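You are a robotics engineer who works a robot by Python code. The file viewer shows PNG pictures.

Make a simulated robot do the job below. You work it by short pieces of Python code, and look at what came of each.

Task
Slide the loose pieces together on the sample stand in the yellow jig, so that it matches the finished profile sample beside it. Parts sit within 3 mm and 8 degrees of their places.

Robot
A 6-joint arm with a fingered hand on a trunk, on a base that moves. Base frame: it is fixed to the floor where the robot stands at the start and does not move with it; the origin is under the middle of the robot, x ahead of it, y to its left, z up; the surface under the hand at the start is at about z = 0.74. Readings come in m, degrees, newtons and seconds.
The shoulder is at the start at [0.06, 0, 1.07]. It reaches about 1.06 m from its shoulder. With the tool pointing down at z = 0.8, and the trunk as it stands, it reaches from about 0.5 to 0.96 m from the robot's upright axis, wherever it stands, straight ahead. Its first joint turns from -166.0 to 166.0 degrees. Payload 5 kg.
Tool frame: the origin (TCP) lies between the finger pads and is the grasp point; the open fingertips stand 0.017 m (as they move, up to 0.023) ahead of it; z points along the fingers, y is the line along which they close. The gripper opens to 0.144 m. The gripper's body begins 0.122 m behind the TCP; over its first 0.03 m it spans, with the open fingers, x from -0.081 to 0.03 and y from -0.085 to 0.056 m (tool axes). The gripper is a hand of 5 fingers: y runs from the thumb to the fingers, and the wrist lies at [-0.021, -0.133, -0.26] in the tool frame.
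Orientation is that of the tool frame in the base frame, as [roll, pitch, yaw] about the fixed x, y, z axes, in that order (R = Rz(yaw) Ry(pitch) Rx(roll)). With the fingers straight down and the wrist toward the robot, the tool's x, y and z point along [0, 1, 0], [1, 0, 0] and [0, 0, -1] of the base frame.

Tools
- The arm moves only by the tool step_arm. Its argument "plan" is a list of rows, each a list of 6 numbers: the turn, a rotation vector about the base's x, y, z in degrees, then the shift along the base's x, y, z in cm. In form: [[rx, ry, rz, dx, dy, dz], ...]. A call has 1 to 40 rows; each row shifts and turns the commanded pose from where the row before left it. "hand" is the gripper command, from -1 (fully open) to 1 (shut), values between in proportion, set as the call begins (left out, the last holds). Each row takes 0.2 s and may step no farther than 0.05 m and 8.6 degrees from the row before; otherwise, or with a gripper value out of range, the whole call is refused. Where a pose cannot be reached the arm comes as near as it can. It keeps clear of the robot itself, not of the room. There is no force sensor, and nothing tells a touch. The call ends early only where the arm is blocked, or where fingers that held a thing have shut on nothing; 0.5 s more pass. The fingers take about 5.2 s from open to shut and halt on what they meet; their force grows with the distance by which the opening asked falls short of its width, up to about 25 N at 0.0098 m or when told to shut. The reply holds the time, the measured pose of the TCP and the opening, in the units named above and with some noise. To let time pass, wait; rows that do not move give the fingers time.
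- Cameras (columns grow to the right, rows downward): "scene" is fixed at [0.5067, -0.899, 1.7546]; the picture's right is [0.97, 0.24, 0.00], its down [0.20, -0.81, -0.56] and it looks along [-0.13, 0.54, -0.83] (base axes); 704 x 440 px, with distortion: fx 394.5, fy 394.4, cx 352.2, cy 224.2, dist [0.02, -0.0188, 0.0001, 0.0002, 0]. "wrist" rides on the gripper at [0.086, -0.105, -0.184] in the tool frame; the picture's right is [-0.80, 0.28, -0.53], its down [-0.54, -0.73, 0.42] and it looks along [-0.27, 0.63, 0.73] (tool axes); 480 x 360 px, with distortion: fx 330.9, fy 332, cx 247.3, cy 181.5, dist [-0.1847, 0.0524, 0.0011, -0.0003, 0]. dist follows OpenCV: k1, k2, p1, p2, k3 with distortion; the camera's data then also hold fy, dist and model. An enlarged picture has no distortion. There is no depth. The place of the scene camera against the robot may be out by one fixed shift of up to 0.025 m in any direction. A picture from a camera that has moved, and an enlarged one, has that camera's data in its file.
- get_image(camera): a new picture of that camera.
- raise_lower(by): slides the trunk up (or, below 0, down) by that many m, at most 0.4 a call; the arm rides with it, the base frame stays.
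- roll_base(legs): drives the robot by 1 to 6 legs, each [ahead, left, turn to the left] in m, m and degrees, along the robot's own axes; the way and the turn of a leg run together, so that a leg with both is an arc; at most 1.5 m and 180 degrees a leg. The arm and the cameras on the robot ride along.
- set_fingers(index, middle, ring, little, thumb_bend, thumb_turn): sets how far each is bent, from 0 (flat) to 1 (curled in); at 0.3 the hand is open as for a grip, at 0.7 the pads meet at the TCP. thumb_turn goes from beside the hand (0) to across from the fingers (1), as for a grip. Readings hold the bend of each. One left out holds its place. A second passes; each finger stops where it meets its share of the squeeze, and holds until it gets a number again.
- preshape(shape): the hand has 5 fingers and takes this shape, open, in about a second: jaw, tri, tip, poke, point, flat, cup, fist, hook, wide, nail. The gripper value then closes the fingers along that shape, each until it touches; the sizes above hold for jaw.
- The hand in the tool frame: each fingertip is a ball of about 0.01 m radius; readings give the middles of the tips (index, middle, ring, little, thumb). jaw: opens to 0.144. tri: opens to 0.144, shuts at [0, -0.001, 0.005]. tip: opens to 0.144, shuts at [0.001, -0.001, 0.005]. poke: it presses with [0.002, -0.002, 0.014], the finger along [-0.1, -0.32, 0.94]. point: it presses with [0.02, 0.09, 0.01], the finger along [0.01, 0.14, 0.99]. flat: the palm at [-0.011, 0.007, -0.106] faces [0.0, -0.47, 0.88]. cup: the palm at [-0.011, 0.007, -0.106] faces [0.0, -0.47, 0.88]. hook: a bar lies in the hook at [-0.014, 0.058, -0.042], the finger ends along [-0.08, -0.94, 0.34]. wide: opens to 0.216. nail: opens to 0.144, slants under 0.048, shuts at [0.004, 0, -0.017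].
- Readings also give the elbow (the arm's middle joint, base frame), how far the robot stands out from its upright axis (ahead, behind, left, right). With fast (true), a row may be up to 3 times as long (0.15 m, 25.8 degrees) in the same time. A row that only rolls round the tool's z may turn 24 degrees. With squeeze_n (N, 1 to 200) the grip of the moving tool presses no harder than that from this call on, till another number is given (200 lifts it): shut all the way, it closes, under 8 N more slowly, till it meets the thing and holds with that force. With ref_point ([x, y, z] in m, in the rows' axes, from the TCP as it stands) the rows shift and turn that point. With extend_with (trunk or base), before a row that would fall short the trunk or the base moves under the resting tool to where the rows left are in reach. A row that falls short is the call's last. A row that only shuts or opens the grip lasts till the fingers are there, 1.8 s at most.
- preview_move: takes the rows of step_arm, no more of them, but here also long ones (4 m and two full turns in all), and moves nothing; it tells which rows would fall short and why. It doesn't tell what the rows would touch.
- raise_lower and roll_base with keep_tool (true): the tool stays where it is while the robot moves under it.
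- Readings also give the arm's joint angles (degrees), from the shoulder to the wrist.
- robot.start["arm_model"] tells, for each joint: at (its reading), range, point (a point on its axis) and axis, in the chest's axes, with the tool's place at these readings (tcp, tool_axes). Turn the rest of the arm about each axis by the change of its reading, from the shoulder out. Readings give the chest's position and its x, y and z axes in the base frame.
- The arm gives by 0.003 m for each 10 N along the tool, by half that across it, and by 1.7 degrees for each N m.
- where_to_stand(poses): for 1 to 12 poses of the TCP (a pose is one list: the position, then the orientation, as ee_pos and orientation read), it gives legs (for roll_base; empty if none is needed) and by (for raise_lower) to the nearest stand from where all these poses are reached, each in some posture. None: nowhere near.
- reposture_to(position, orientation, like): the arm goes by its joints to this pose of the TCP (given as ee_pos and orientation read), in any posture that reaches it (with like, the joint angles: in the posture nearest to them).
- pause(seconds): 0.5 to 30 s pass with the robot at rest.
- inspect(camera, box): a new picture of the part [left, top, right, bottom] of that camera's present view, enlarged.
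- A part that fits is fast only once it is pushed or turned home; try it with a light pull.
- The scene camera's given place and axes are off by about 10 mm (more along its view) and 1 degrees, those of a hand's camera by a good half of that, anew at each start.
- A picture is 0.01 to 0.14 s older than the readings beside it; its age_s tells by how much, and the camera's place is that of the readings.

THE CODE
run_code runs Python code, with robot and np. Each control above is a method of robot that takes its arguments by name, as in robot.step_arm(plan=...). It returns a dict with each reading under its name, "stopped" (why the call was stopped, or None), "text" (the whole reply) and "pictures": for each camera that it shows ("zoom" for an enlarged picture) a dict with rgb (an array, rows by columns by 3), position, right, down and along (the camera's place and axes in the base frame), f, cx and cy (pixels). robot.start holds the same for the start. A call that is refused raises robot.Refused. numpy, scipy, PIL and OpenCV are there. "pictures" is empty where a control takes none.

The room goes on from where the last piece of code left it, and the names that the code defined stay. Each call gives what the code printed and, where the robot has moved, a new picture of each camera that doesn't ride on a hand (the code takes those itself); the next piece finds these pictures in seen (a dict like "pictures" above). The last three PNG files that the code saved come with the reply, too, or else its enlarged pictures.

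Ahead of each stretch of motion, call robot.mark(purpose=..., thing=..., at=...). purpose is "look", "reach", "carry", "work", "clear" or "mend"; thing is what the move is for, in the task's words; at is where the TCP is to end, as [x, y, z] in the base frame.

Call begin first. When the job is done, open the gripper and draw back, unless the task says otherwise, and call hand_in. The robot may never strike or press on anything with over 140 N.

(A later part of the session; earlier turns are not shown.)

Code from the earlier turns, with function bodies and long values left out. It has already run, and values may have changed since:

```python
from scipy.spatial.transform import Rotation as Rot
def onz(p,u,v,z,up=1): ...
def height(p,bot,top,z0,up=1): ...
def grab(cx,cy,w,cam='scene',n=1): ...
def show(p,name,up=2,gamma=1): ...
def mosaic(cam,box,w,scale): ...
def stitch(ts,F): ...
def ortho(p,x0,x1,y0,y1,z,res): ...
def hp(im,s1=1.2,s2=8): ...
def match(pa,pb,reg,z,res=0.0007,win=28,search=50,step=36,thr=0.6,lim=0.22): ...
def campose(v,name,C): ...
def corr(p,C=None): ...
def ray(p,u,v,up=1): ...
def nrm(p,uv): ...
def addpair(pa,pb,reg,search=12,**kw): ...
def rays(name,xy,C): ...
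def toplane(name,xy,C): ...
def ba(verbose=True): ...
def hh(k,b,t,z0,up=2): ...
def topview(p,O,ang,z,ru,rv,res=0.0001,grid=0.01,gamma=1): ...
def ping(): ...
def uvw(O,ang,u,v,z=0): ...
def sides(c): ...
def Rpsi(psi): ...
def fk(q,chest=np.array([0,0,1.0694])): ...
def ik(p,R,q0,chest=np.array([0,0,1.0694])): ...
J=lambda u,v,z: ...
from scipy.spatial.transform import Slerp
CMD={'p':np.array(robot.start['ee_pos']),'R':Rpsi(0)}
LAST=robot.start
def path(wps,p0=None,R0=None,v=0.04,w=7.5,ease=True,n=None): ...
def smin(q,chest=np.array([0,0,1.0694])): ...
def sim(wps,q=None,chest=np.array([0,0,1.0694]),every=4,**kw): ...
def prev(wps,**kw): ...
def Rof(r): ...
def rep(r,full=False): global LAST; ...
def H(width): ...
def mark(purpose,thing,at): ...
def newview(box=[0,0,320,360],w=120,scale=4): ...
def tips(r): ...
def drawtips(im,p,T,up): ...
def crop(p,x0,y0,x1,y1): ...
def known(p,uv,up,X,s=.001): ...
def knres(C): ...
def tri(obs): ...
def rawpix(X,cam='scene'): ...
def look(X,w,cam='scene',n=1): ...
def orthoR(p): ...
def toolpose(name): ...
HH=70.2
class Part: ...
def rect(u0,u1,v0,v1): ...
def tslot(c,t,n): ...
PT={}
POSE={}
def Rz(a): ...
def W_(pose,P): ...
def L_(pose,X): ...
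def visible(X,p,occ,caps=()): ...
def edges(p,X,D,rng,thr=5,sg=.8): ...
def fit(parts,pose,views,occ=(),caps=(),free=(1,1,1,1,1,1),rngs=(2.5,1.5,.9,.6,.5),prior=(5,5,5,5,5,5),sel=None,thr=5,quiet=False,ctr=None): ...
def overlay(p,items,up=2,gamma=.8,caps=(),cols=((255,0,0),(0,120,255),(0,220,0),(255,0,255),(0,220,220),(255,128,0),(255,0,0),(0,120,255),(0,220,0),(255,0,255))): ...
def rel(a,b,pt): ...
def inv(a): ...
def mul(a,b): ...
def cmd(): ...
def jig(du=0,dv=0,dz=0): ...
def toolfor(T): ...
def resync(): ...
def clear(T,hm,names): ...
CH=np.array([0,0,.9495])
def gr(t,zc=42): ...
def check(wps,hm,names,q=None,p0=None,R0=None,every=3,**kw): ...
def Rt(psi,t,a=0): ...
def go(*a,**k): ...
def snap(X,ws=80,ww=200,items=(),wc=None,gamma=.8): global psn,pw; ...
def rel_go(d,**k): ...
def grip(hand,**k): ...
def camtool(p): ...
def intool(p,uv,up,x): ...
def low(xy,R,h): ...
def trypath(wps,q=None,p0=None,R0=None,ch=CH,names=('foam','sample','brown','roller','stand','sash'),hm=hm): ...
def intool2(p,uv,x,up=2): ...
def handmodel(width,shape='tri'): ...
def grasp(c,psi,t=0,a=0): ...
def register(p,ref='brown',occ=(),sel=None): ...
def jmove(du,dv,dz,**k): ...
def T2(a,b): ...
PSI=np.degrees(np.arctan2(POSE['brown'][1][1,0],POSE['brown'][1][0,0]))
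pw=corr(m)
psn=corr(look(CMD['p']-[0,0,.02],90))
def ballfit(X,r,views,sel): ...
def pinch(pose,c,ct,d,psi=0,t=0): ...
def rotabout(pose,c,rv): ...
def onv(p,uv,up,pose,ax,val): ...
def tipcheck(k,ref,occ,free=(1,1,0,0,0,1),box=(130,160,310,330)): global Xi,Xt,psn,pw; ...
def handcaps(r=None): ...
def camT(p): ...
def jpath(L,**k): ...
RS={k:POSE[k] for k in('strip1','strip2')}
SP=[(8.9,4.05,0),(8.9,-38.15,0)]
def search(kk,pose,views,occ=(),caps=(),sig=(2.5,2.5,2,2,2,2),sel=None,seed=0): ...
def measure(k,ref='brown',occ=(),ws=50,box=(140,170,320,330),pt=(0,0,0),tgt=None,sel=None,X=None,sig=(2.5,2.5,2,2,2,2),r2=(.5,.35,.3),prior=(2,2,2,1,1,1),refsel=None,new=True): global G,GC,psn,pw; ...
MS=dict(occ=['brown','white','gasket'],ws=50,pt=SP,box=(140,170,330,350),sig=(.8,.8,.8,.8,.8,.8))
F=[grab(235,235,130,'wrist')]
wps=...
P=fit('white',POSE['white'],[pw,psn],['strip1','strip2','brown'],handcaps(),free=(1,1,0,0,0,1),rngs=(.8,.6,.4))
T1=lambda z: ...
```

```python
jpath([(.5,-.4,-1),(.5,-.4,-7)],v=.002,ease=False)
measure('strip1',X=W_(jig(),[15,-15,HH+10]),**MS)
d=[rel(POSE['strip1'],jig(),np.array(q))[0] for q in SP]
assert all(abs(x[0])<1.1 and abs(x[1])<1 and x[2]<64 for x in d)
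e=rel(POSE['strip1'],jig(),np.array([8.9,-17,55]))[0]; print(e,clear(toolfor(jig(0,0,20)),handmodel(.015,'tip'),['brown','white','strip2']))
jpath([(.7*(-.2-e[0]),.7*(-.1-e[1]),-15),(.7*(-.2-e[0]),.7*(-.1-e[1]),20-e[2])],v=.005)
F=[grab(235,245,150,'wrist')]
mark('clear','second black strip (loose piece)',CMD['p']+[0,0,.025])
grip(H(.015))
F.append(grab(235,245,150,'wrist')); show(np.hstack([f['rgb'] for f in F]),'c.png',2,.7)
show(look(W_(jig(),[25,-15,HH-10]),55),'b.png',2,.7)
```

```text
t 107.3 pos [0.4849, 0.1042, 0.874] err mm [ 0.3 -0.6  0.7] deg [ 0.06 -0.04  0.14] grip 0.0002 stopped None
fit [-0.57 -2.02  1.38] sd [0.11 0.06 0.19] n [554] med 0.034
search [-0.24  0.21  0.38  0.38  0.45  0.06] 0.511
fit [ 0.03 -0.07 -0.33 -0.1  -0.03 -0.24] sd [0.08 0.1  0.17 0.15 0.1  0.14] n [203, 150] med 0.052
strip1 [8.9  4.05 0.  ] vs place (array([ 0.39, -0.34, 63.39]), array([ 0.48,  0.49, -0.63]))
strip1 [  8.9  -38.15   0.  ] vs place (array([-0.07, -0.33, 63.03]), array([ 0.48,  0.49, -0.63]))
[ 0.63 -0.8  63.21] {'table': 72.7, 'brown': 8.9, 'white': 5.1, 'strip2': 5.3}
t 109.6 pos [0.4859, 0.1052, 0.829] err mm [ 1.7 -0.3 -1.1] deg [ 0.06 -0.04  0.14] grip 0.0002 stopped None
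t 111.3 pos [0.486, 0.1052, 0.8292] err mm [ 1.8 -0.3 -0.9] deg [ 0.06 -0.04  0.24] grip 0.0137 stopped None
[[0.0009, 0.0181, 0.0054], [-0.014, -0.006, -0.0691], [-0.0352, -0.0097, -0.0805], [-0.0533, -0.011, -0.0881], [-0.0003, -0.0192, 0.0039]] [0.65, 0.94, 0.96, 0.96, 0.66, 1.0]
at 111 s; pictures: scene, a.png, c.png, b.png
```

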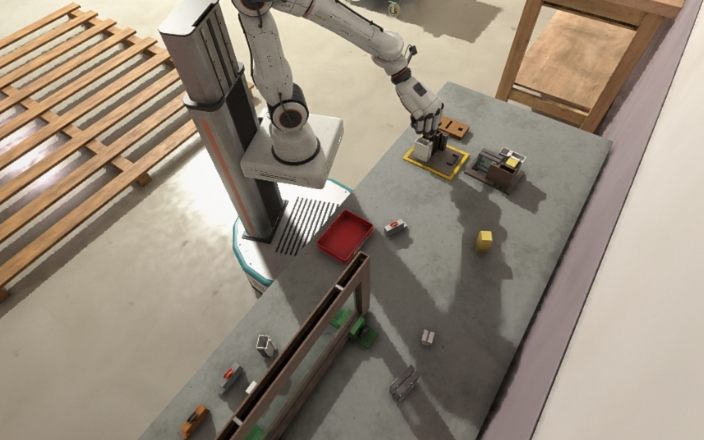

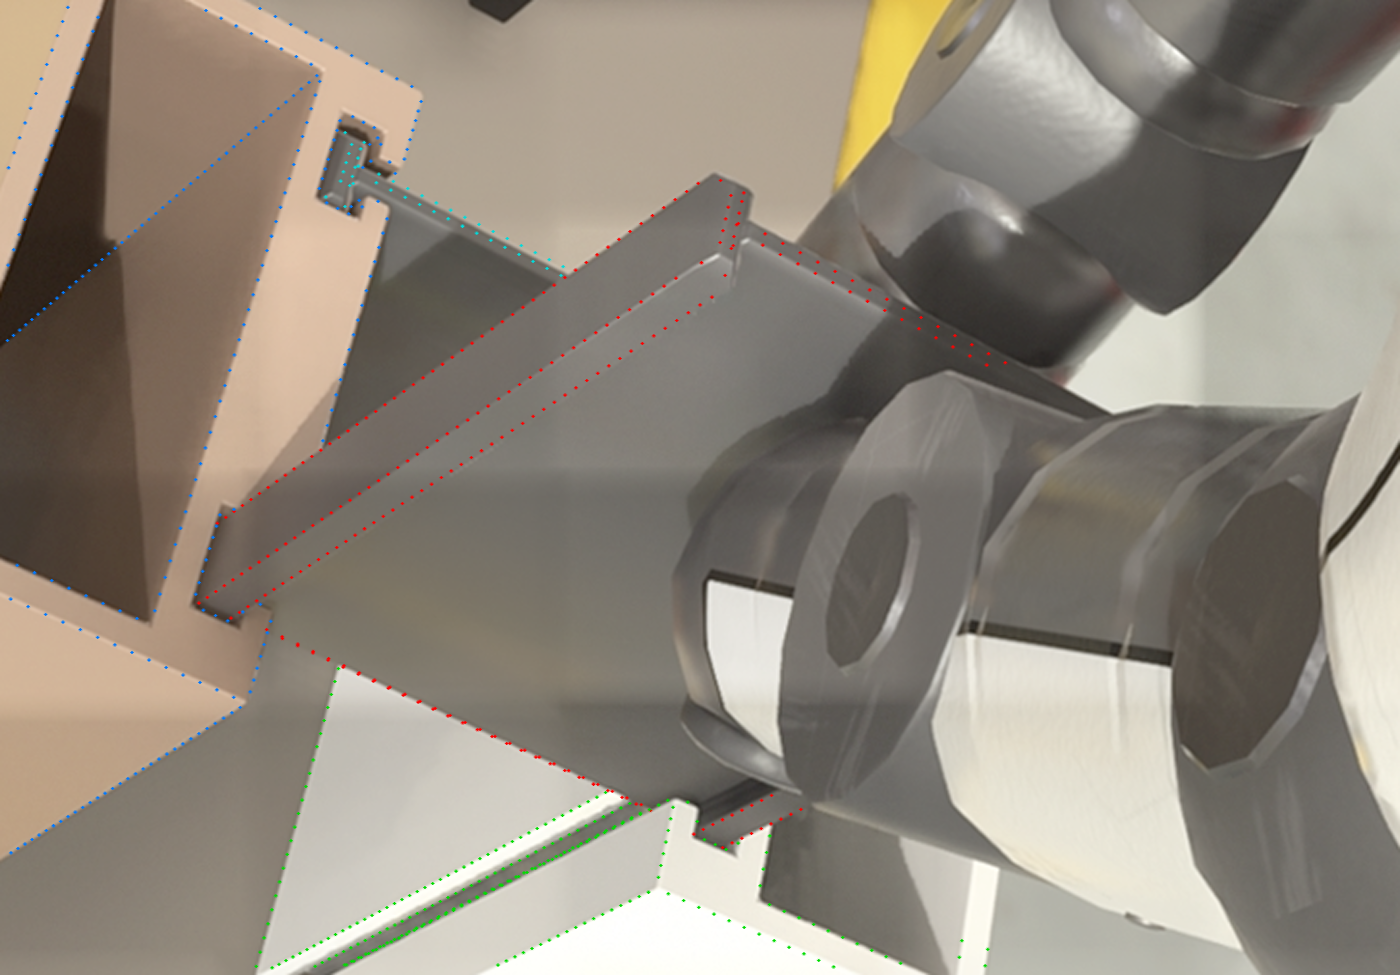

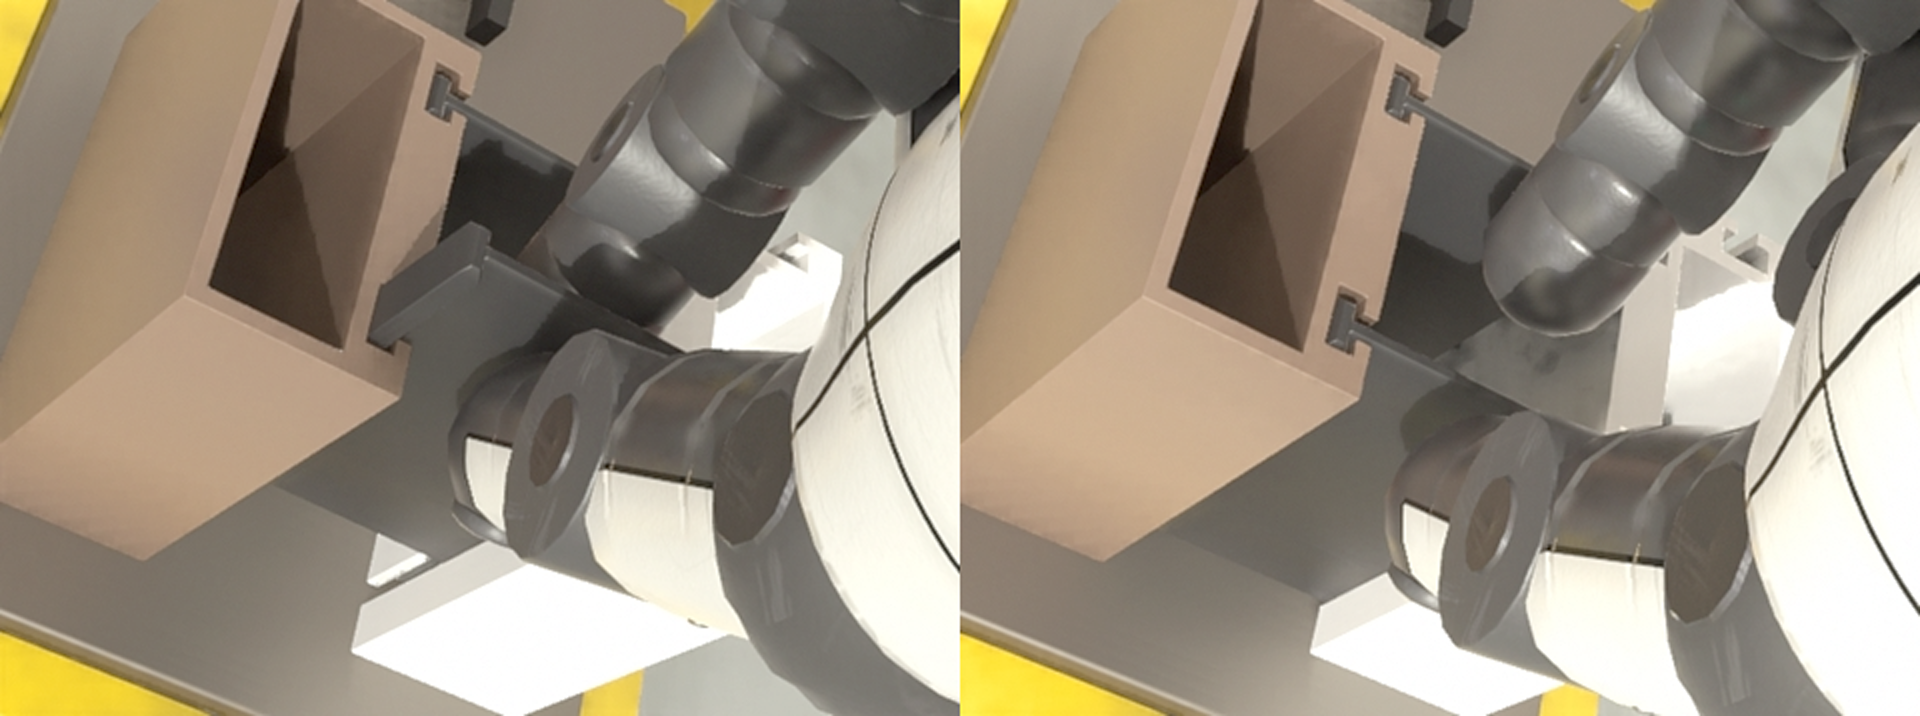

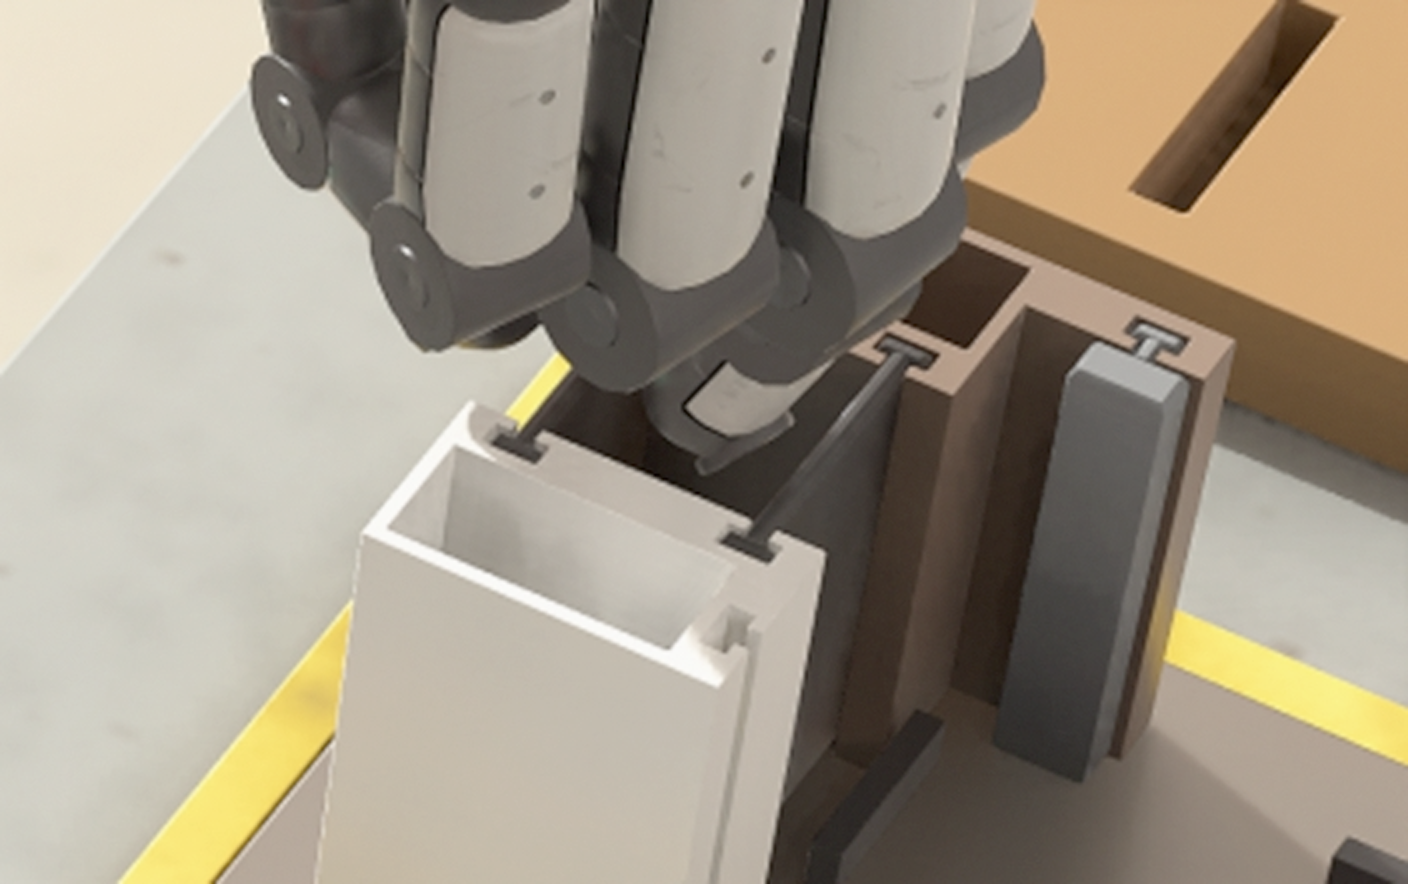

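```python
import inspect as _i
POSE['strip1']=jig()
print(CMD, CH)
print({k:v for k,v in LAST.items() if k not in('pictures','text')})
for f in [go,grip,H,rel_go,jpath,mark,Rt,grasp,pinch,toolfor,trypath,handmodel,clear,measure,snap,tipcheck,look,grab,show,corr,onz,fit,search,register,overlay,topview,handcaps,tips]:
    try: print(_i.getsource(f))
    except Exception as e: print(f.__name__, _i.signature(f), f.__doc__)
```

```text
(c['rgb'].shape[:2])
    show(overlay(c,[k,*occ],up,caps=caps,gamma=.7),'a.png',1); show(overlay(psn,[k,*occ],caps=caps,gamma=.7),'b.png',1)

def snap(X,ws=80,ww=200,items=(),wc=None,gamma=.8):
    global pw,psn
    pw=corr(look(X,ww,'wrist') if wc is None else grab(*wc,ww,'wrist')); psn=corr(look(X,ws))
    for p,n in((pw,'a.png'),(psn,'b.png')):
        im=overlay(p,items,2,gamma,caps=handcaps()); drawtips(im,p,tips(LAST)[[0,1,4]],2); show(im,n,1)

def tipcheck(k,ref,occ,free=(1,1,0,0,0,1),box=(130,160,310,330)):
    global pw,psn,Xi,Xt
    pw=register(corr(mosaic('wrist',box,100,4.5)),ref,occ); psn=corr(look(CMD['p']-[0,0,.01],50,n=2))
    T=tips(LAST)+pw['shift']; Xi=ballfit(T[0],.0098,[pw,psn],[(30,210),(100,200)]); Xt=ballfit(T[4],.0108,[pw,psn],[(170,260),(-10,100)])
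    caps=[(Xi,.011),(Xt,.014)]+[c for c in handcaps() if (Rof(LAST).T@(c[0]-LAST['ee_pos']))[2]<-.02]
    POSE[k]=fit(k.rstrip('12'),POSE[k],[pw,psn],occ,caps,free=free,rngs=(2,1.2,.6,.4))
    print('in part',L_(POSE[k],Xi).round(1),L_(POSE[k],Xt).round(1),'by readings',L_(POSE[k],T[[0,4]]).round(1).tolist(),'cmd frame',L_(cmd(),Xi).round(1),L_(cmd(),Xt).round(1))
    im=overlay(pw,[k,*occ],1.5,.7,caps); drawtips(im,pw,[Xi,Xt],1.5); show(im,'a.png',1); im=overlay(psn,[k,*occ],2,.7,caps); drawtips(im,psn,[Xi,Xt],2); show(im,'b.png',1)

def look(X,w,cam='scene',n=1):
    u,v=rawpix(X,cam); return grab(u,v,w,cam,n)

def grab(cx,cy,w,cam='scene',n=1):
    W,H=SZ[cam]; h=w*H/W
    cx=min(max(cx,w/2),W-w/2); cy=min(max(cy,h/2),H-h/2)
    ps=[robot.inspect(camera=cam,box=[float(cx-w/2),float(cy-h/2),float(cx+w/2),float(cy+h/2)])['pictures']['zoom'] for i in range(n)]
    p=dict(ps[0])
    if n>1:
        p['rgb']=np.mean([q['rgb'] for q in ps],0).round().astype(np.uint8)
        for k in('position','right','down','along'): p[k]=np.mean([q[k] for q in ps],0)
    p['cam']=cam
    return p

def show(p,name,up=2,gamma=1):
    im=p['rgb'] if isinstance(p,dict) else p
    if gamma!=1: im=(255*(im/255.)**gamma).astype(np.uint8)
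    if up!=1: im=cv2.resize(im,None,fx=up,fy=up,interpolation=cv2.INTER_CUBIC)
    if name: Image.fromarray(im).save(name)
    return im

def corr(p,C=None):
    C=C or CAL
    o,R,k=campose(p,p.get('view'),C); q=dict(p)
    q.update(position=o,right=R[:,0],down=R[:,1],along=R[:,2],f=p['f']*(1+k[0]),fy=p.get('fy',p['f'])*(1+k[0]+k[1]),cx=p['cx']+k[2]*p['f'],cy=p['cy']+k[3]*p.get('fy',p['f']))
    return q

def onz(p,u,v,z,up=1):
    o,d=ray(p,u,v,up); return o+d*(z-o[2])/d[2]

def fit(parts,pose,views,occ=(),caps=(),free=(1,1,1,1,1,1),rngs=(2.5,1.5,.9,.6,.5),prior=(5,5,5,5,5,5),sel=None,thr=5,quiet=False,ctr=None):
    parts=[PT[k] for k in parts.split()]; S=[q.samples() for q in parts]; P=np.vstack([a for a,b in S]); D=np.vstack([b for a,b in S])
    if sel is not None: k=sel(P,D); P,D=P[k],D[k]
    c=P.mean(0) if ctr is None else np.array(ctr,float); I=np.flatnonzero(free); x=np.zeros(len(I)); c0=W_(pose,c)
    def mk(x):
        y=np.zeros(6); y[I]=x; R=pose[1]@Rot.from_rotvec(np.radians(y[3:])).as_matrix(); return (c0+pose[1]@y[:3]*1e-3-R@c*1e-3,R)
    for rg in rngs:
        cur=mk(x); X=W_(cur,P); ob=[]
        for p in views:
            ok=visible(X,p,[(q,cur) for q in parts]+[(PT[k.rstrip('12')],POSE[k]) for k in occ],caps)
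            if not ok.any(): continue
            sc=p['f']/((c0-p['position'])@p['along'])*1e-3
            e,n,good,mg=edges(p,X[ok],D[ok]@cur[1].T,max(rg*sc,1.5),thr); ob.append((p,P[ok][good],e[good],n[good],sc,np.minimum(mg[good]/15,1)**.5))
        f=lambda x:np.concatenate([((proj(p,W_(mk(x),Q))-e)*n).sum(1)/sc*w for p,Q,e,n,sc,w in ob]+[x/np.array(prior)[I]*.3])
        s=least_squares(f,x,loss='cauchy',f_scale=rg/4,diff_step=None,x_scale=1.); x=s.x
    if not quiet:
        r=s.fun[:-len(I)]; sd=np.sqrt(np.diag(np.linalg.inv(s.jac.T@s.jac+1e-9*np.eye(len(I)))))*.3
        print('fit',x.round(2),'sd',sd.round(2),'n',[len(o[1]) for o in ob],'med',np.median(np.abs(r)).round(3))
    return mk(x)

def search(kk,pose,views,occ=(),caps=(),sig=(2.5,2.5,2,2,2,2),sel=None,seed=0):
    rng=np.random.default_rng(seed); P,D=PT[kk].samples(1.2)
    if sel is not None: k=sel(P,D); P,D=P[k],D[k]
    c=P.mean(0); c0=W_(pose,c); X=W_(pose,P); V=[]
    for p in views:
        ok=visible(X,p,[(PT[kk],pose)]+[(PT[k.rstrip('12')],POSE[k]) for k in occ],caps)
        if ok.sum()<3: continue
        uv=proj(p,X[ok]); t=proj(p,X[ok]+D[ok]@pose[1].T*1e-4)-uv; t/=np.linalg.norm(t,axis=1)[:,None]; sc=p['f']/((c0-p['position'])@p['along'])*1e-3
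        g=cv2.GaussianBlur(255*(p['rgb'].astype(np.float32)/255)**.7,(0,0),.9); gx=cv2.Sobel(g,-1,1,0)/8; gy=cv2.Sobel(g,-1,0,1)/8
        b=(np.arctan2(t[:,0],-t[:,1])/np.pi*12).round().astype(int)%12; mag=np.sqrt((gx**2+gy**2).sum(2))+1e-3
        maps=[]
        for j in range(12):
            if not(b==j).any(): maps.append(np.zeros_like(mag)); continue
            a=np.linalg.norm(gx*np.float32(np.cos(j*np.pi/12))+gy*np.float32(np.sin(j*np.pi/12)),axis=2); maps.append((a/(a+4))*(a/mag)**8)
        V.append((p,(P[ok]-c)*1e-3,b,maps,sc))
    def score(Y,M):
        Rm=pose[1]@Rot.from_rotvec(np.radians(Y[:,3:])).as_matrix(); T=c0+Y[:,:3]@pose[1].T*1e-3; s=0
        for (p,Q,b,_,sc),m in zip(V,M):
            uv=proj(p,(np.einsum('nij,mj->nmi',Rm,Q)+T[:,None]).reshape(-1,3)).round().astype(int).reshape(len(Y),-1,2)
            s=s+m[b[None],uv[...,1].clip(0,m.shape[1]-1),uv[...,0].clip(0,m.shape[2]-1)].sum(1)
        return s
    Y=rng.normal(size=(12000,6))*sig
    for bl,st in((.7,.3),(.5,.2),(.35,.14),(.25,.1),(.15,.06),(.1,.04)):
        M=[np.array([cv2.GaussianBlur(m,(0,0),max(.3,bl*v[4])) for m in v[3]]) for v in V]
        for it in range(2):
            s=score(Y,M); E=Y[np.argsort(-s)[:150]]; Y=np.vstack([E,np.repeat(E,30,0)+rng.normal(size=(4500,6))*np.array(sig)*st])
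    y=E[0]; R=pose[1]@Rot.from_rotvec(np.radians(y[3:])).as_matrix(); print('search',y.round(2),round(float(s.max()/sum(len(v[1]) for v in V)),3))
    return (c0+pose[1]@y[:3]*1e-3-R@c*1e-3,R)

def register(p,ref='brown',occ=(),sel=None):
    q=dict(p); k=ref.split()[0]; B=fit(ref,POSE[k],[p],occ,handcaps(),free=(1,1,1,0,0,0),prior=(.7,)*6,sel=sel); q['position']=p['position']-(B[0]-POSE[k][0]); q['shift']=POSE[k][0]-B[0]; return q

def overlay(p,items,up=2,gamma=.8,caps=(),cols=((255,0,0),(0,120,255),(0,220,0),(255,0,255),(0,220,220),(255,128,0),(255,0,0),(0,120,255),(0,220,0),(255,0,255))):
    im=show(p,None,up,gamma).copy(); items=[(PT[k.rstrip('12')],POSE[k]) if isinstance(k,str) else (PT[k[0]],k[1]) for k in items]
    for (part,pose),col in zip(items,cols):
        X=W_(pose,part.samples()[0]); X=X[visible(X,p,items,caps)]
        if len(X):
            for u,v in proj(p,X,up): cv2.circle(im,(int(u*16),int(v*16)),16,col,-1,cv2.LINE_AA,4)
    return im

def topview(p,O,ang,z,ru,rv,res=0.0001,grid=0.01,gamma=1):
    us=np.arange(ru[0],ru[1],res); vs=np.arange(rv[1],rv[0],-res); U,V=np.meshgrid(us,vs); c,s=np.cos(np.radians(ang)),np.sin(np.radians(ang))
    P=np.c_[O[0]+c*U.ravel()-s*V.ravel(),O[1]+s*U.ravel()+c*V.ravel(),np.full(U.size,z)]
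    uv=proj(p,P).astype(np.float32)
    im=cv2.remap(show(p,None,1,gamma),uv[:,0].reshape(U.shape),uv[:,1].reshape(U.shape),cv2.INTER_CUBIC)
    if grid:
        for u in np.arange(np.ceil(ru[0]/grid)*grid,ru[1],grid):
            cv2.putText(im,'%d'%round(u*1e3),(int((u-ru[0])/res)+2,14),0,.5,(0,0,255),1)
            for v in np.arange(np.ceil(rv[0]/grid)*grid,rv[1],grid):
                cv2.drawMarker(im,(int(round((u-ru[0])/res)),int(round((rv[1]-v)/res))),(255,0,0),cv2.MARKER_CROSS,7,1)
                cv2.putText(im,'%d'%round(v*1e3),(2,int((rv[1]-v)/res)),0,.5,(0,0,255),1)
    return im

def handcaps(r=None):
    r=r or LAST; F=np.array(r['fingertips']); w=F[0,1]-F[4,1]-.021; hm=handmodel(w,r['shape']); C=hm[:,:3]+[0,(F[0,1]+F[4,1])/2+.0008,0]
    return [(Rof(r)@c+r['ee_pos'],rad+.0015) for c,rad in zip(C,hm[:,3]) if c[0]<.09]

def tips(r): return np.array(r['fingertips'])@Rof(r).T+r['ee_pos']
at 111 s; pictures: none, as the robot has not moved
```

```python
p=robot.get_image(camera='scene')['pictures']['scene']; show(p,'a.png',2)
pf=corr(look(W_(POSE['foam'],[25.85,-17,35]),60,n=3))
show(overlay(pf,['foam'],2,1),'b.png',1)
ps=corr(look([0.735,0.04,0.8],100,n=3)); show(ps,'c.png',2)
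print(POSE['foam'])
```

```text
(array([ 0.6844, -0.2344,  0.7396]), array([[ 0.9893, -0.1459,  0.    ],
       [ 0.1459,  0.9893,  0.    ],
       [ 0.    ,  0.    ,  1.    ]]))
at 111 s; pictures: a.png, b.png, c.png
```

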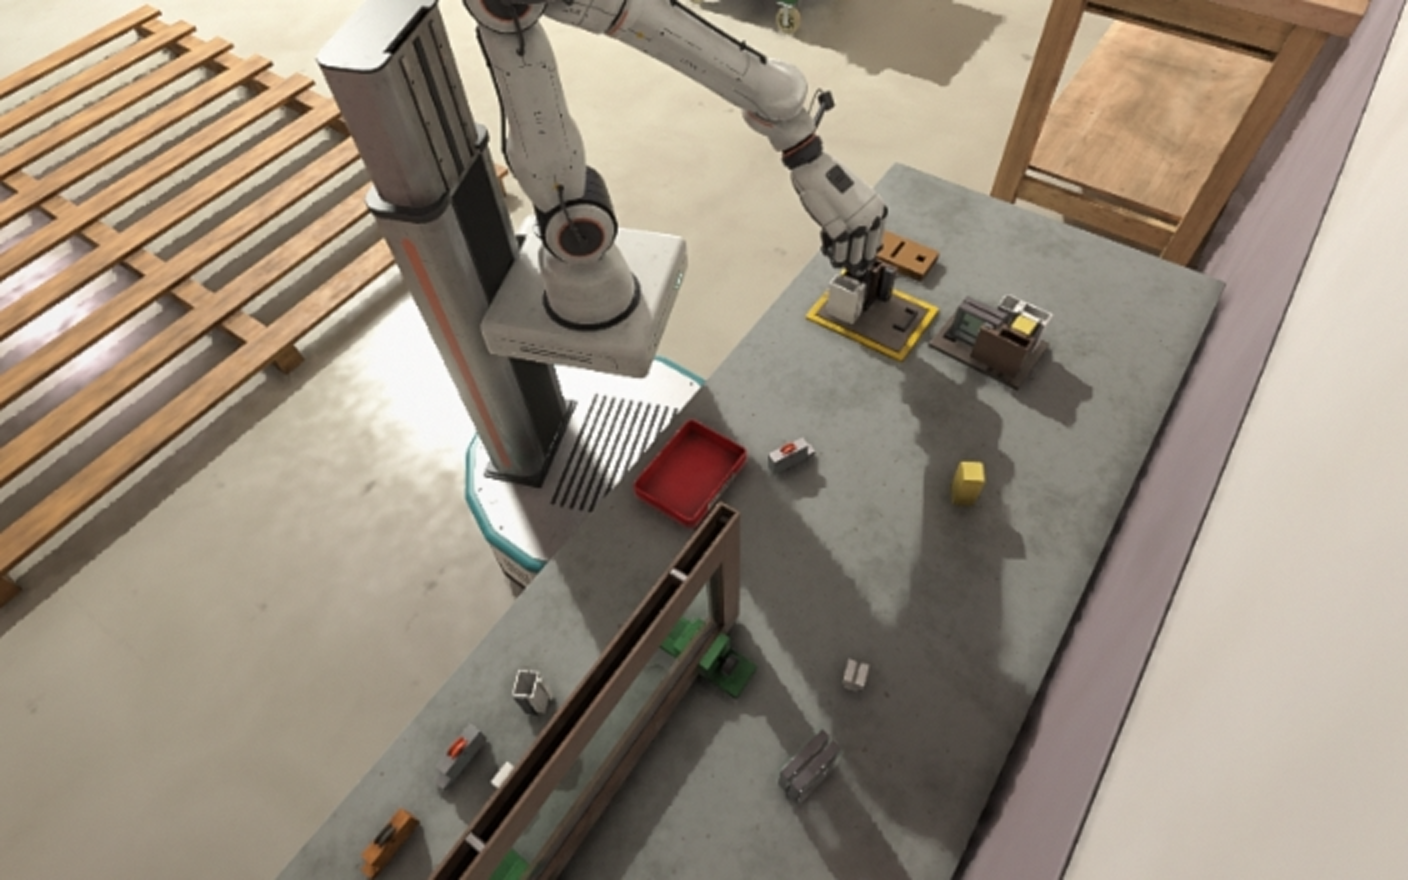

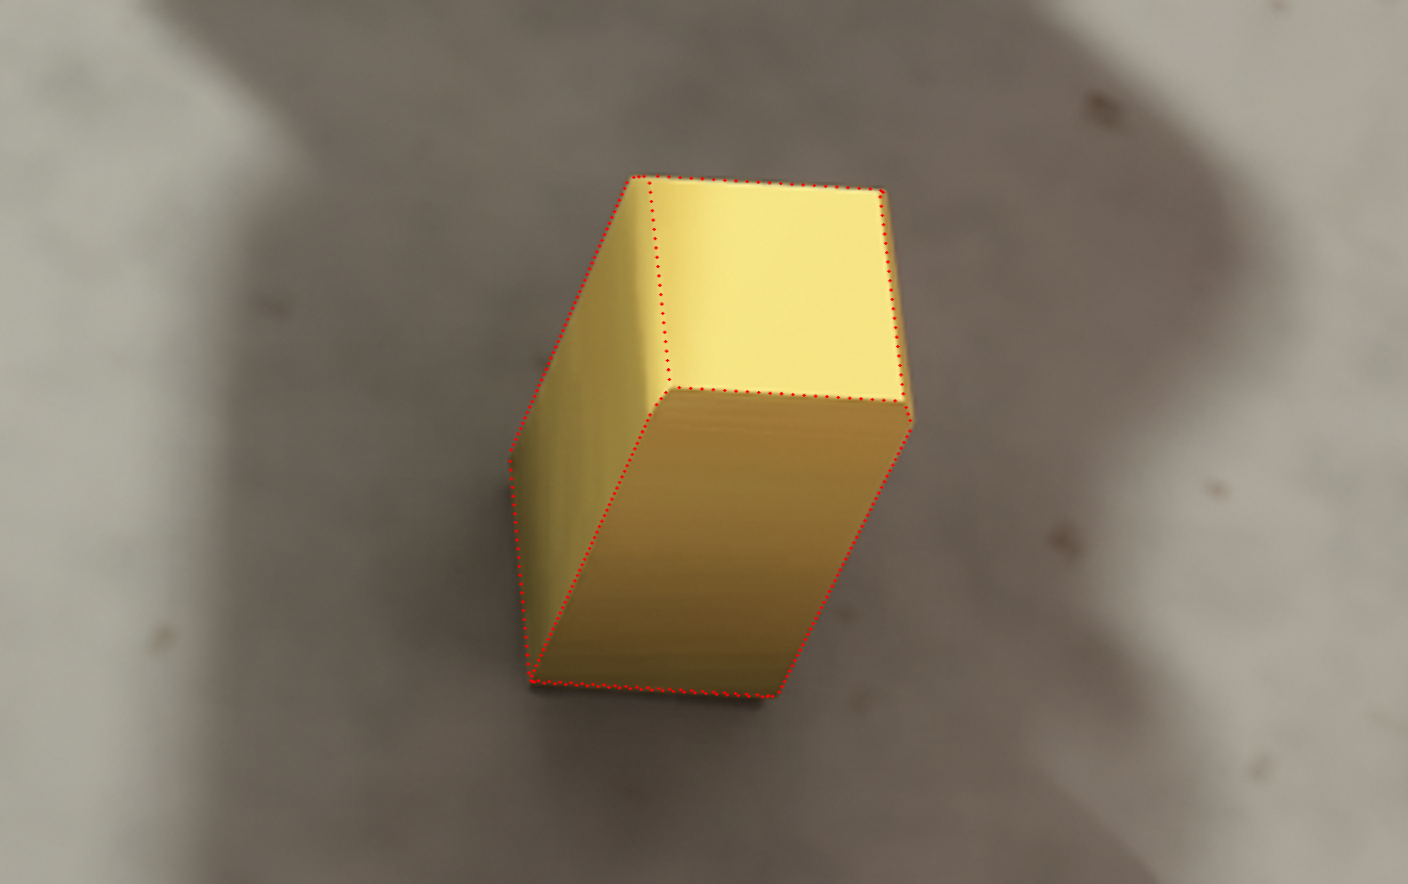

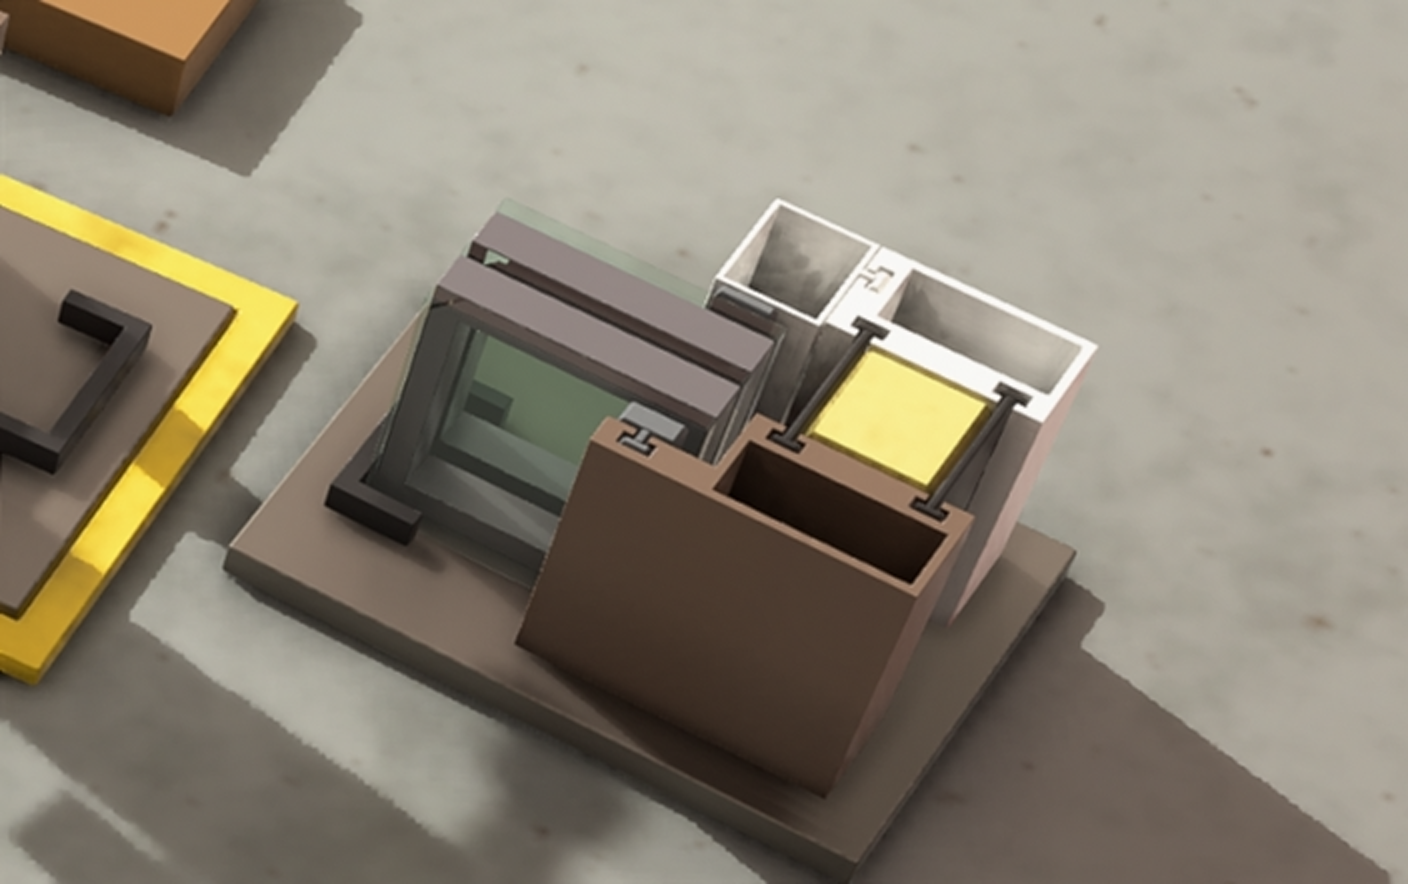

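```python
POSE['foam']=fit('foam',POSE['foam'],[pf],free=(1,1,0,0,0,1))
E=np.array(PT['foam'].E).reshape(-1,3); print(np.unique(E[:,2]),np.unique(E[:,0]),np.unique(E[:,1]))
cF=[25.85,-17.05,HH-19]; hmf=handmodel(.028,'tip')
for psi in (0,-90):
  for t in (0,10,20,-10):
    g=pinch(POSE['foam'],cF,(1.0,.3,5.5),(1.1,50,1.2),psi,t); pl=pinch(jig(),cF,(1.0,.3,5.5),(1.1,50,1.2),psi,t)
    up=np.array([0,0,1.])
    a=trypath([(CMD['p']+up*.04,None),(g[0]+up*.09,g[1]),(g[0],None)],names=('sample','roller','sash'),hm=hmf)
    b=a and trypath([(g[0]+up*.03,None),(pl[0]+up*.085,pl[1]),(pl[0]+up*.033,None)],a[0],g[0],g[1],names=('sample','roller','sash'),hm=hmf)
    print(psi,t,a,b)
```

```text
fit [ 0.02 -0.17 -0.01] sd [0.05 0.06 0.18] n [302] med 0.075
[ 0.   3.  67.2 70.2] [10.85 12.35 39.35 40.85] [-33.45 -31.95  -2.15  -0.65]
0 0 (array([ 29.,  32.,   0.,  89.,  31.,  39., -76.]), np.float64(0.15), 21, {}) (array([-23., -10.,   0., 136., -60.,  41.,  72.]), np.float64(0.16), 18, {})
0 10 (array([ 25.,  28.,   0.,  95.,  28.,  26., -71.]), np.float64(0.15), 18, {}) (array([-29.,  -5.,   0., 131., -66.,  54.,  67.]), np.float64(0.16), 17, {})
0 20 (array([ 21.,  25.,   0., 101.,  15.,  14., -56.]), np.float64(0.1), 15, {}) (array([-33.,   2.,   0., 125., -71.,  66.,  62.]), np.float64(0.1), 15, {})
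0 -10 (array([ 32.,  37.,   0.,  82.,  32.,  52., -79.]), np.float64(0.15), 23, {}) (array([-17., -14.,   0., 141., -52.,  27.,  73.]), np.float64(0.14), 20, {})
-90 0 (array([ 10.,  37.,   0.,  81., -63.,  68.,  77.]), np.float64(0.29), 9, {}) (array([-27.,  20.,   0., 101., -60., 110., 110.]), np.float64(0.31), 7, {})
-90 10 (array([  9.,  44.,   0.,  69., -66.,  83.,  63.]), np.float64(0.25), 9, {}) (array([-23.,  25.,   0.,  94., -60., 119.,  96.]), np.float64(0.26), 7, {})
-90 20 (array([  8.,  53.,   0.,  54., -73.,  99.,  47.]), np.float64(0.18), 10, {}) (array([-20.,  30.,   0.,  87., -63., 129.,  81.]), np.float64(0.2), 8, {})
-90 -10 (array([ 12.,  31.,   0.,  92., -63.,  54.,  92.]), np.float64(0.29), 9, {}) (array([-30.,  16.,   0., 107., -61., 103., 124.]), np.float64(0.3), 6, {})
at 111 s; pictures: none, as the robot has not moved
```

```python
UP=np.array([0,0,1.])
cF=[25.85,-17.05,HH-17]
gF=pinch(POSE['foam'],cF,(.8,0,5.3),(1.1,50,1.2),-90,0)
mark('clear','insulating strip',CMD['p']+UP*.035)
go([(CMD['p']+UP*.035,None)],v=.015)
mark('reach','foam core',gF[0])
mid=(CMD['p']+gF[0])/2; mid[2]=.885
wp=[(mid,Slerp([0,1],Rot.from_matrix([CMD['R'],gF[1]]))(.55).as_matrix()),(gF[0]+UP*.05,gF[1])]
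print(trypath(wp,names=('sample','roller','sash','brown','foam'),hm=handmodel(.056,'tip')))
r=go(wp,hand=H(.056),v=.035)
print(r['fingertips'])
snap(W_(POSE['foam'],[25.85,-17,50]),80,220,['foam'])
```

```text
t 112.4 pos [0.4845, 0.1062, 0.8649] err mm [ 0.3  0.7 -0.2] deg [ 0.06 -0.04  0.24] grip 0.0137 stopped None
(array([ 10.,  34.,   0.,  78., -62.,  73.,  70.]), np.float64(0.31), 8, {'foam': 28.3})
t 115.6 pos [0.7106, -0.2497, 0.8497] err mm [-1.1 -2.1  1.6] deg [-0.04  0.11  0.39] grip 0.0526 stopped None
[[-0.0001, 0.0377, 0.0052], [-0.0117, -0.0055, -0.0672], [-0.0352, -0.0098, -0.0786], [-0.0533, -0.011, -0.0881], [0.0002, -0.0386, 0.0042]]
at 116 s; pictures: scene, a.png, b.png
```

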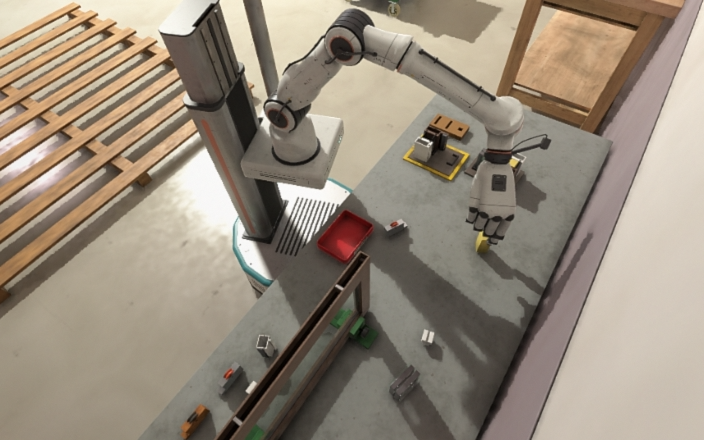

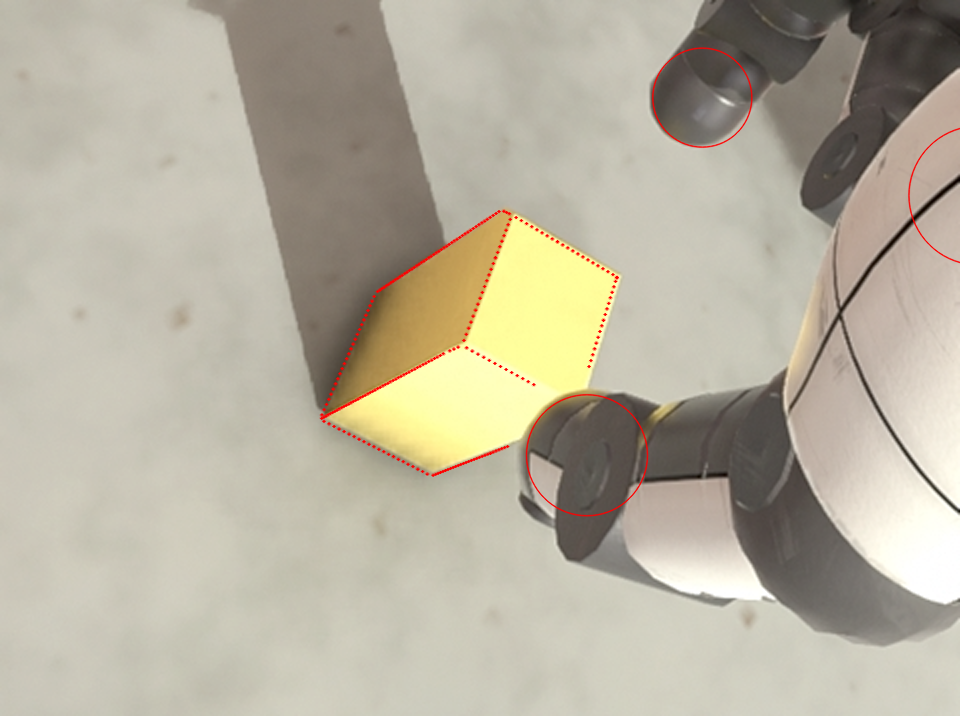

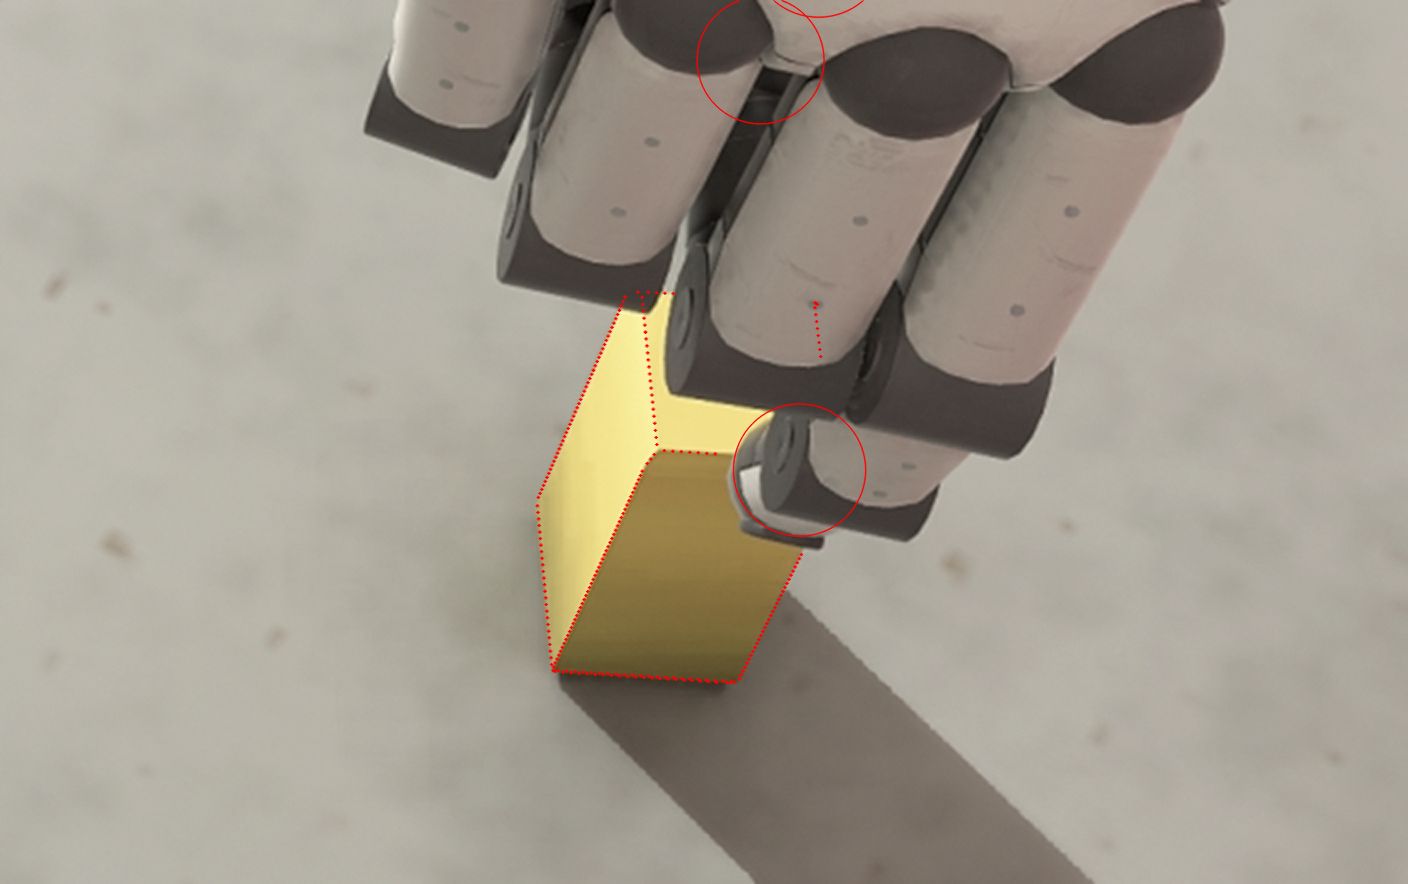

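```python
print(L_(POSE['foam'],tips(LAST)[[0,4]]).round(1))
Fw=fit('foam',POSE['foam'],[pw],caps=handcaps(),free=(1,1,0,0,0,1)); print(L_(Fw,tips(LAST)[[0,4]]).round(1))
pj=corr(look(W_(jig(),[35,-17,55]),60,n=4))
ALL=['brown','white','strip1','strip2','gasket']
for k in ALL:
    T=fit(k.rstrip('12'),POSE[k],[pj],[o for o in ALL if o!=k],free=(1,1,0,0,0,1),rngs=(.8,.5,.35)); print(k,rel(T,jig(33.9) if k=='strip2' else jig(),PT[k.rstrip('12')].samples()[0].mean(0)))
show(overlay(pj,ALL,2,.7),'a.png',1); show(pj,'b.png',2,.7)
show(topview(pj,POSE['brown'][0],PSI,POSE['brown'][0][2]+HH*1e-3,(-.01,.09),(-.07,.04),gamma=.7),'c.png',1)
```

```text
[[ 23.  -56.6 105.8]
 [ 24.5  19.7 105. ]]
fit [-0.46 -0.79 -0.29] sd [0.05 0.07 0.15] n [253] med 0.103
[[ 23.7 -55.8 105.8]
 [ 24.7  20.5 105. ]]
fit [ 0.3  -0.14  0.07] sd [0.04 0.04 0.1 ] n [625] med 0.073
brown (array([ 0.3 , -0.14,  0.  ]), array([0.  , 0.  , 0.07]))
fit [ 0.34 -0.15  0.4 ] sd [0.05 0.05 0.14] n [527] med 0.079
white (array([-0.03, -0.26, -0.  ]), array([0.  , 0.  , 0.29]))
fit [-0.24 -0.33  0.02] sd [0.07 0.22 0.33] n [77] med 0.092
strip1 (array([-0.24, -0.33, -0.  ]), array([0.  , 0.  , 0.02]))
fit [-0.32 -0.08 -0.62] sd [0.07 0.3  0.4 ] n [78] med 0.097
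strip2 (array([-0.32, -0.08, -0.  ]), array([ 0.  ,  0.  , -0.62]))
fit [ 0.26 -0.1  -0.45] sd [0.07 0.1  0.54] n [246] med 0.068
gasket (array([ 0.46,  0.2 , -0.  ]), array([ 0.  ,  0.  , -0.45]))
at 116 s; pictures: a.png, b.png, c.png
```

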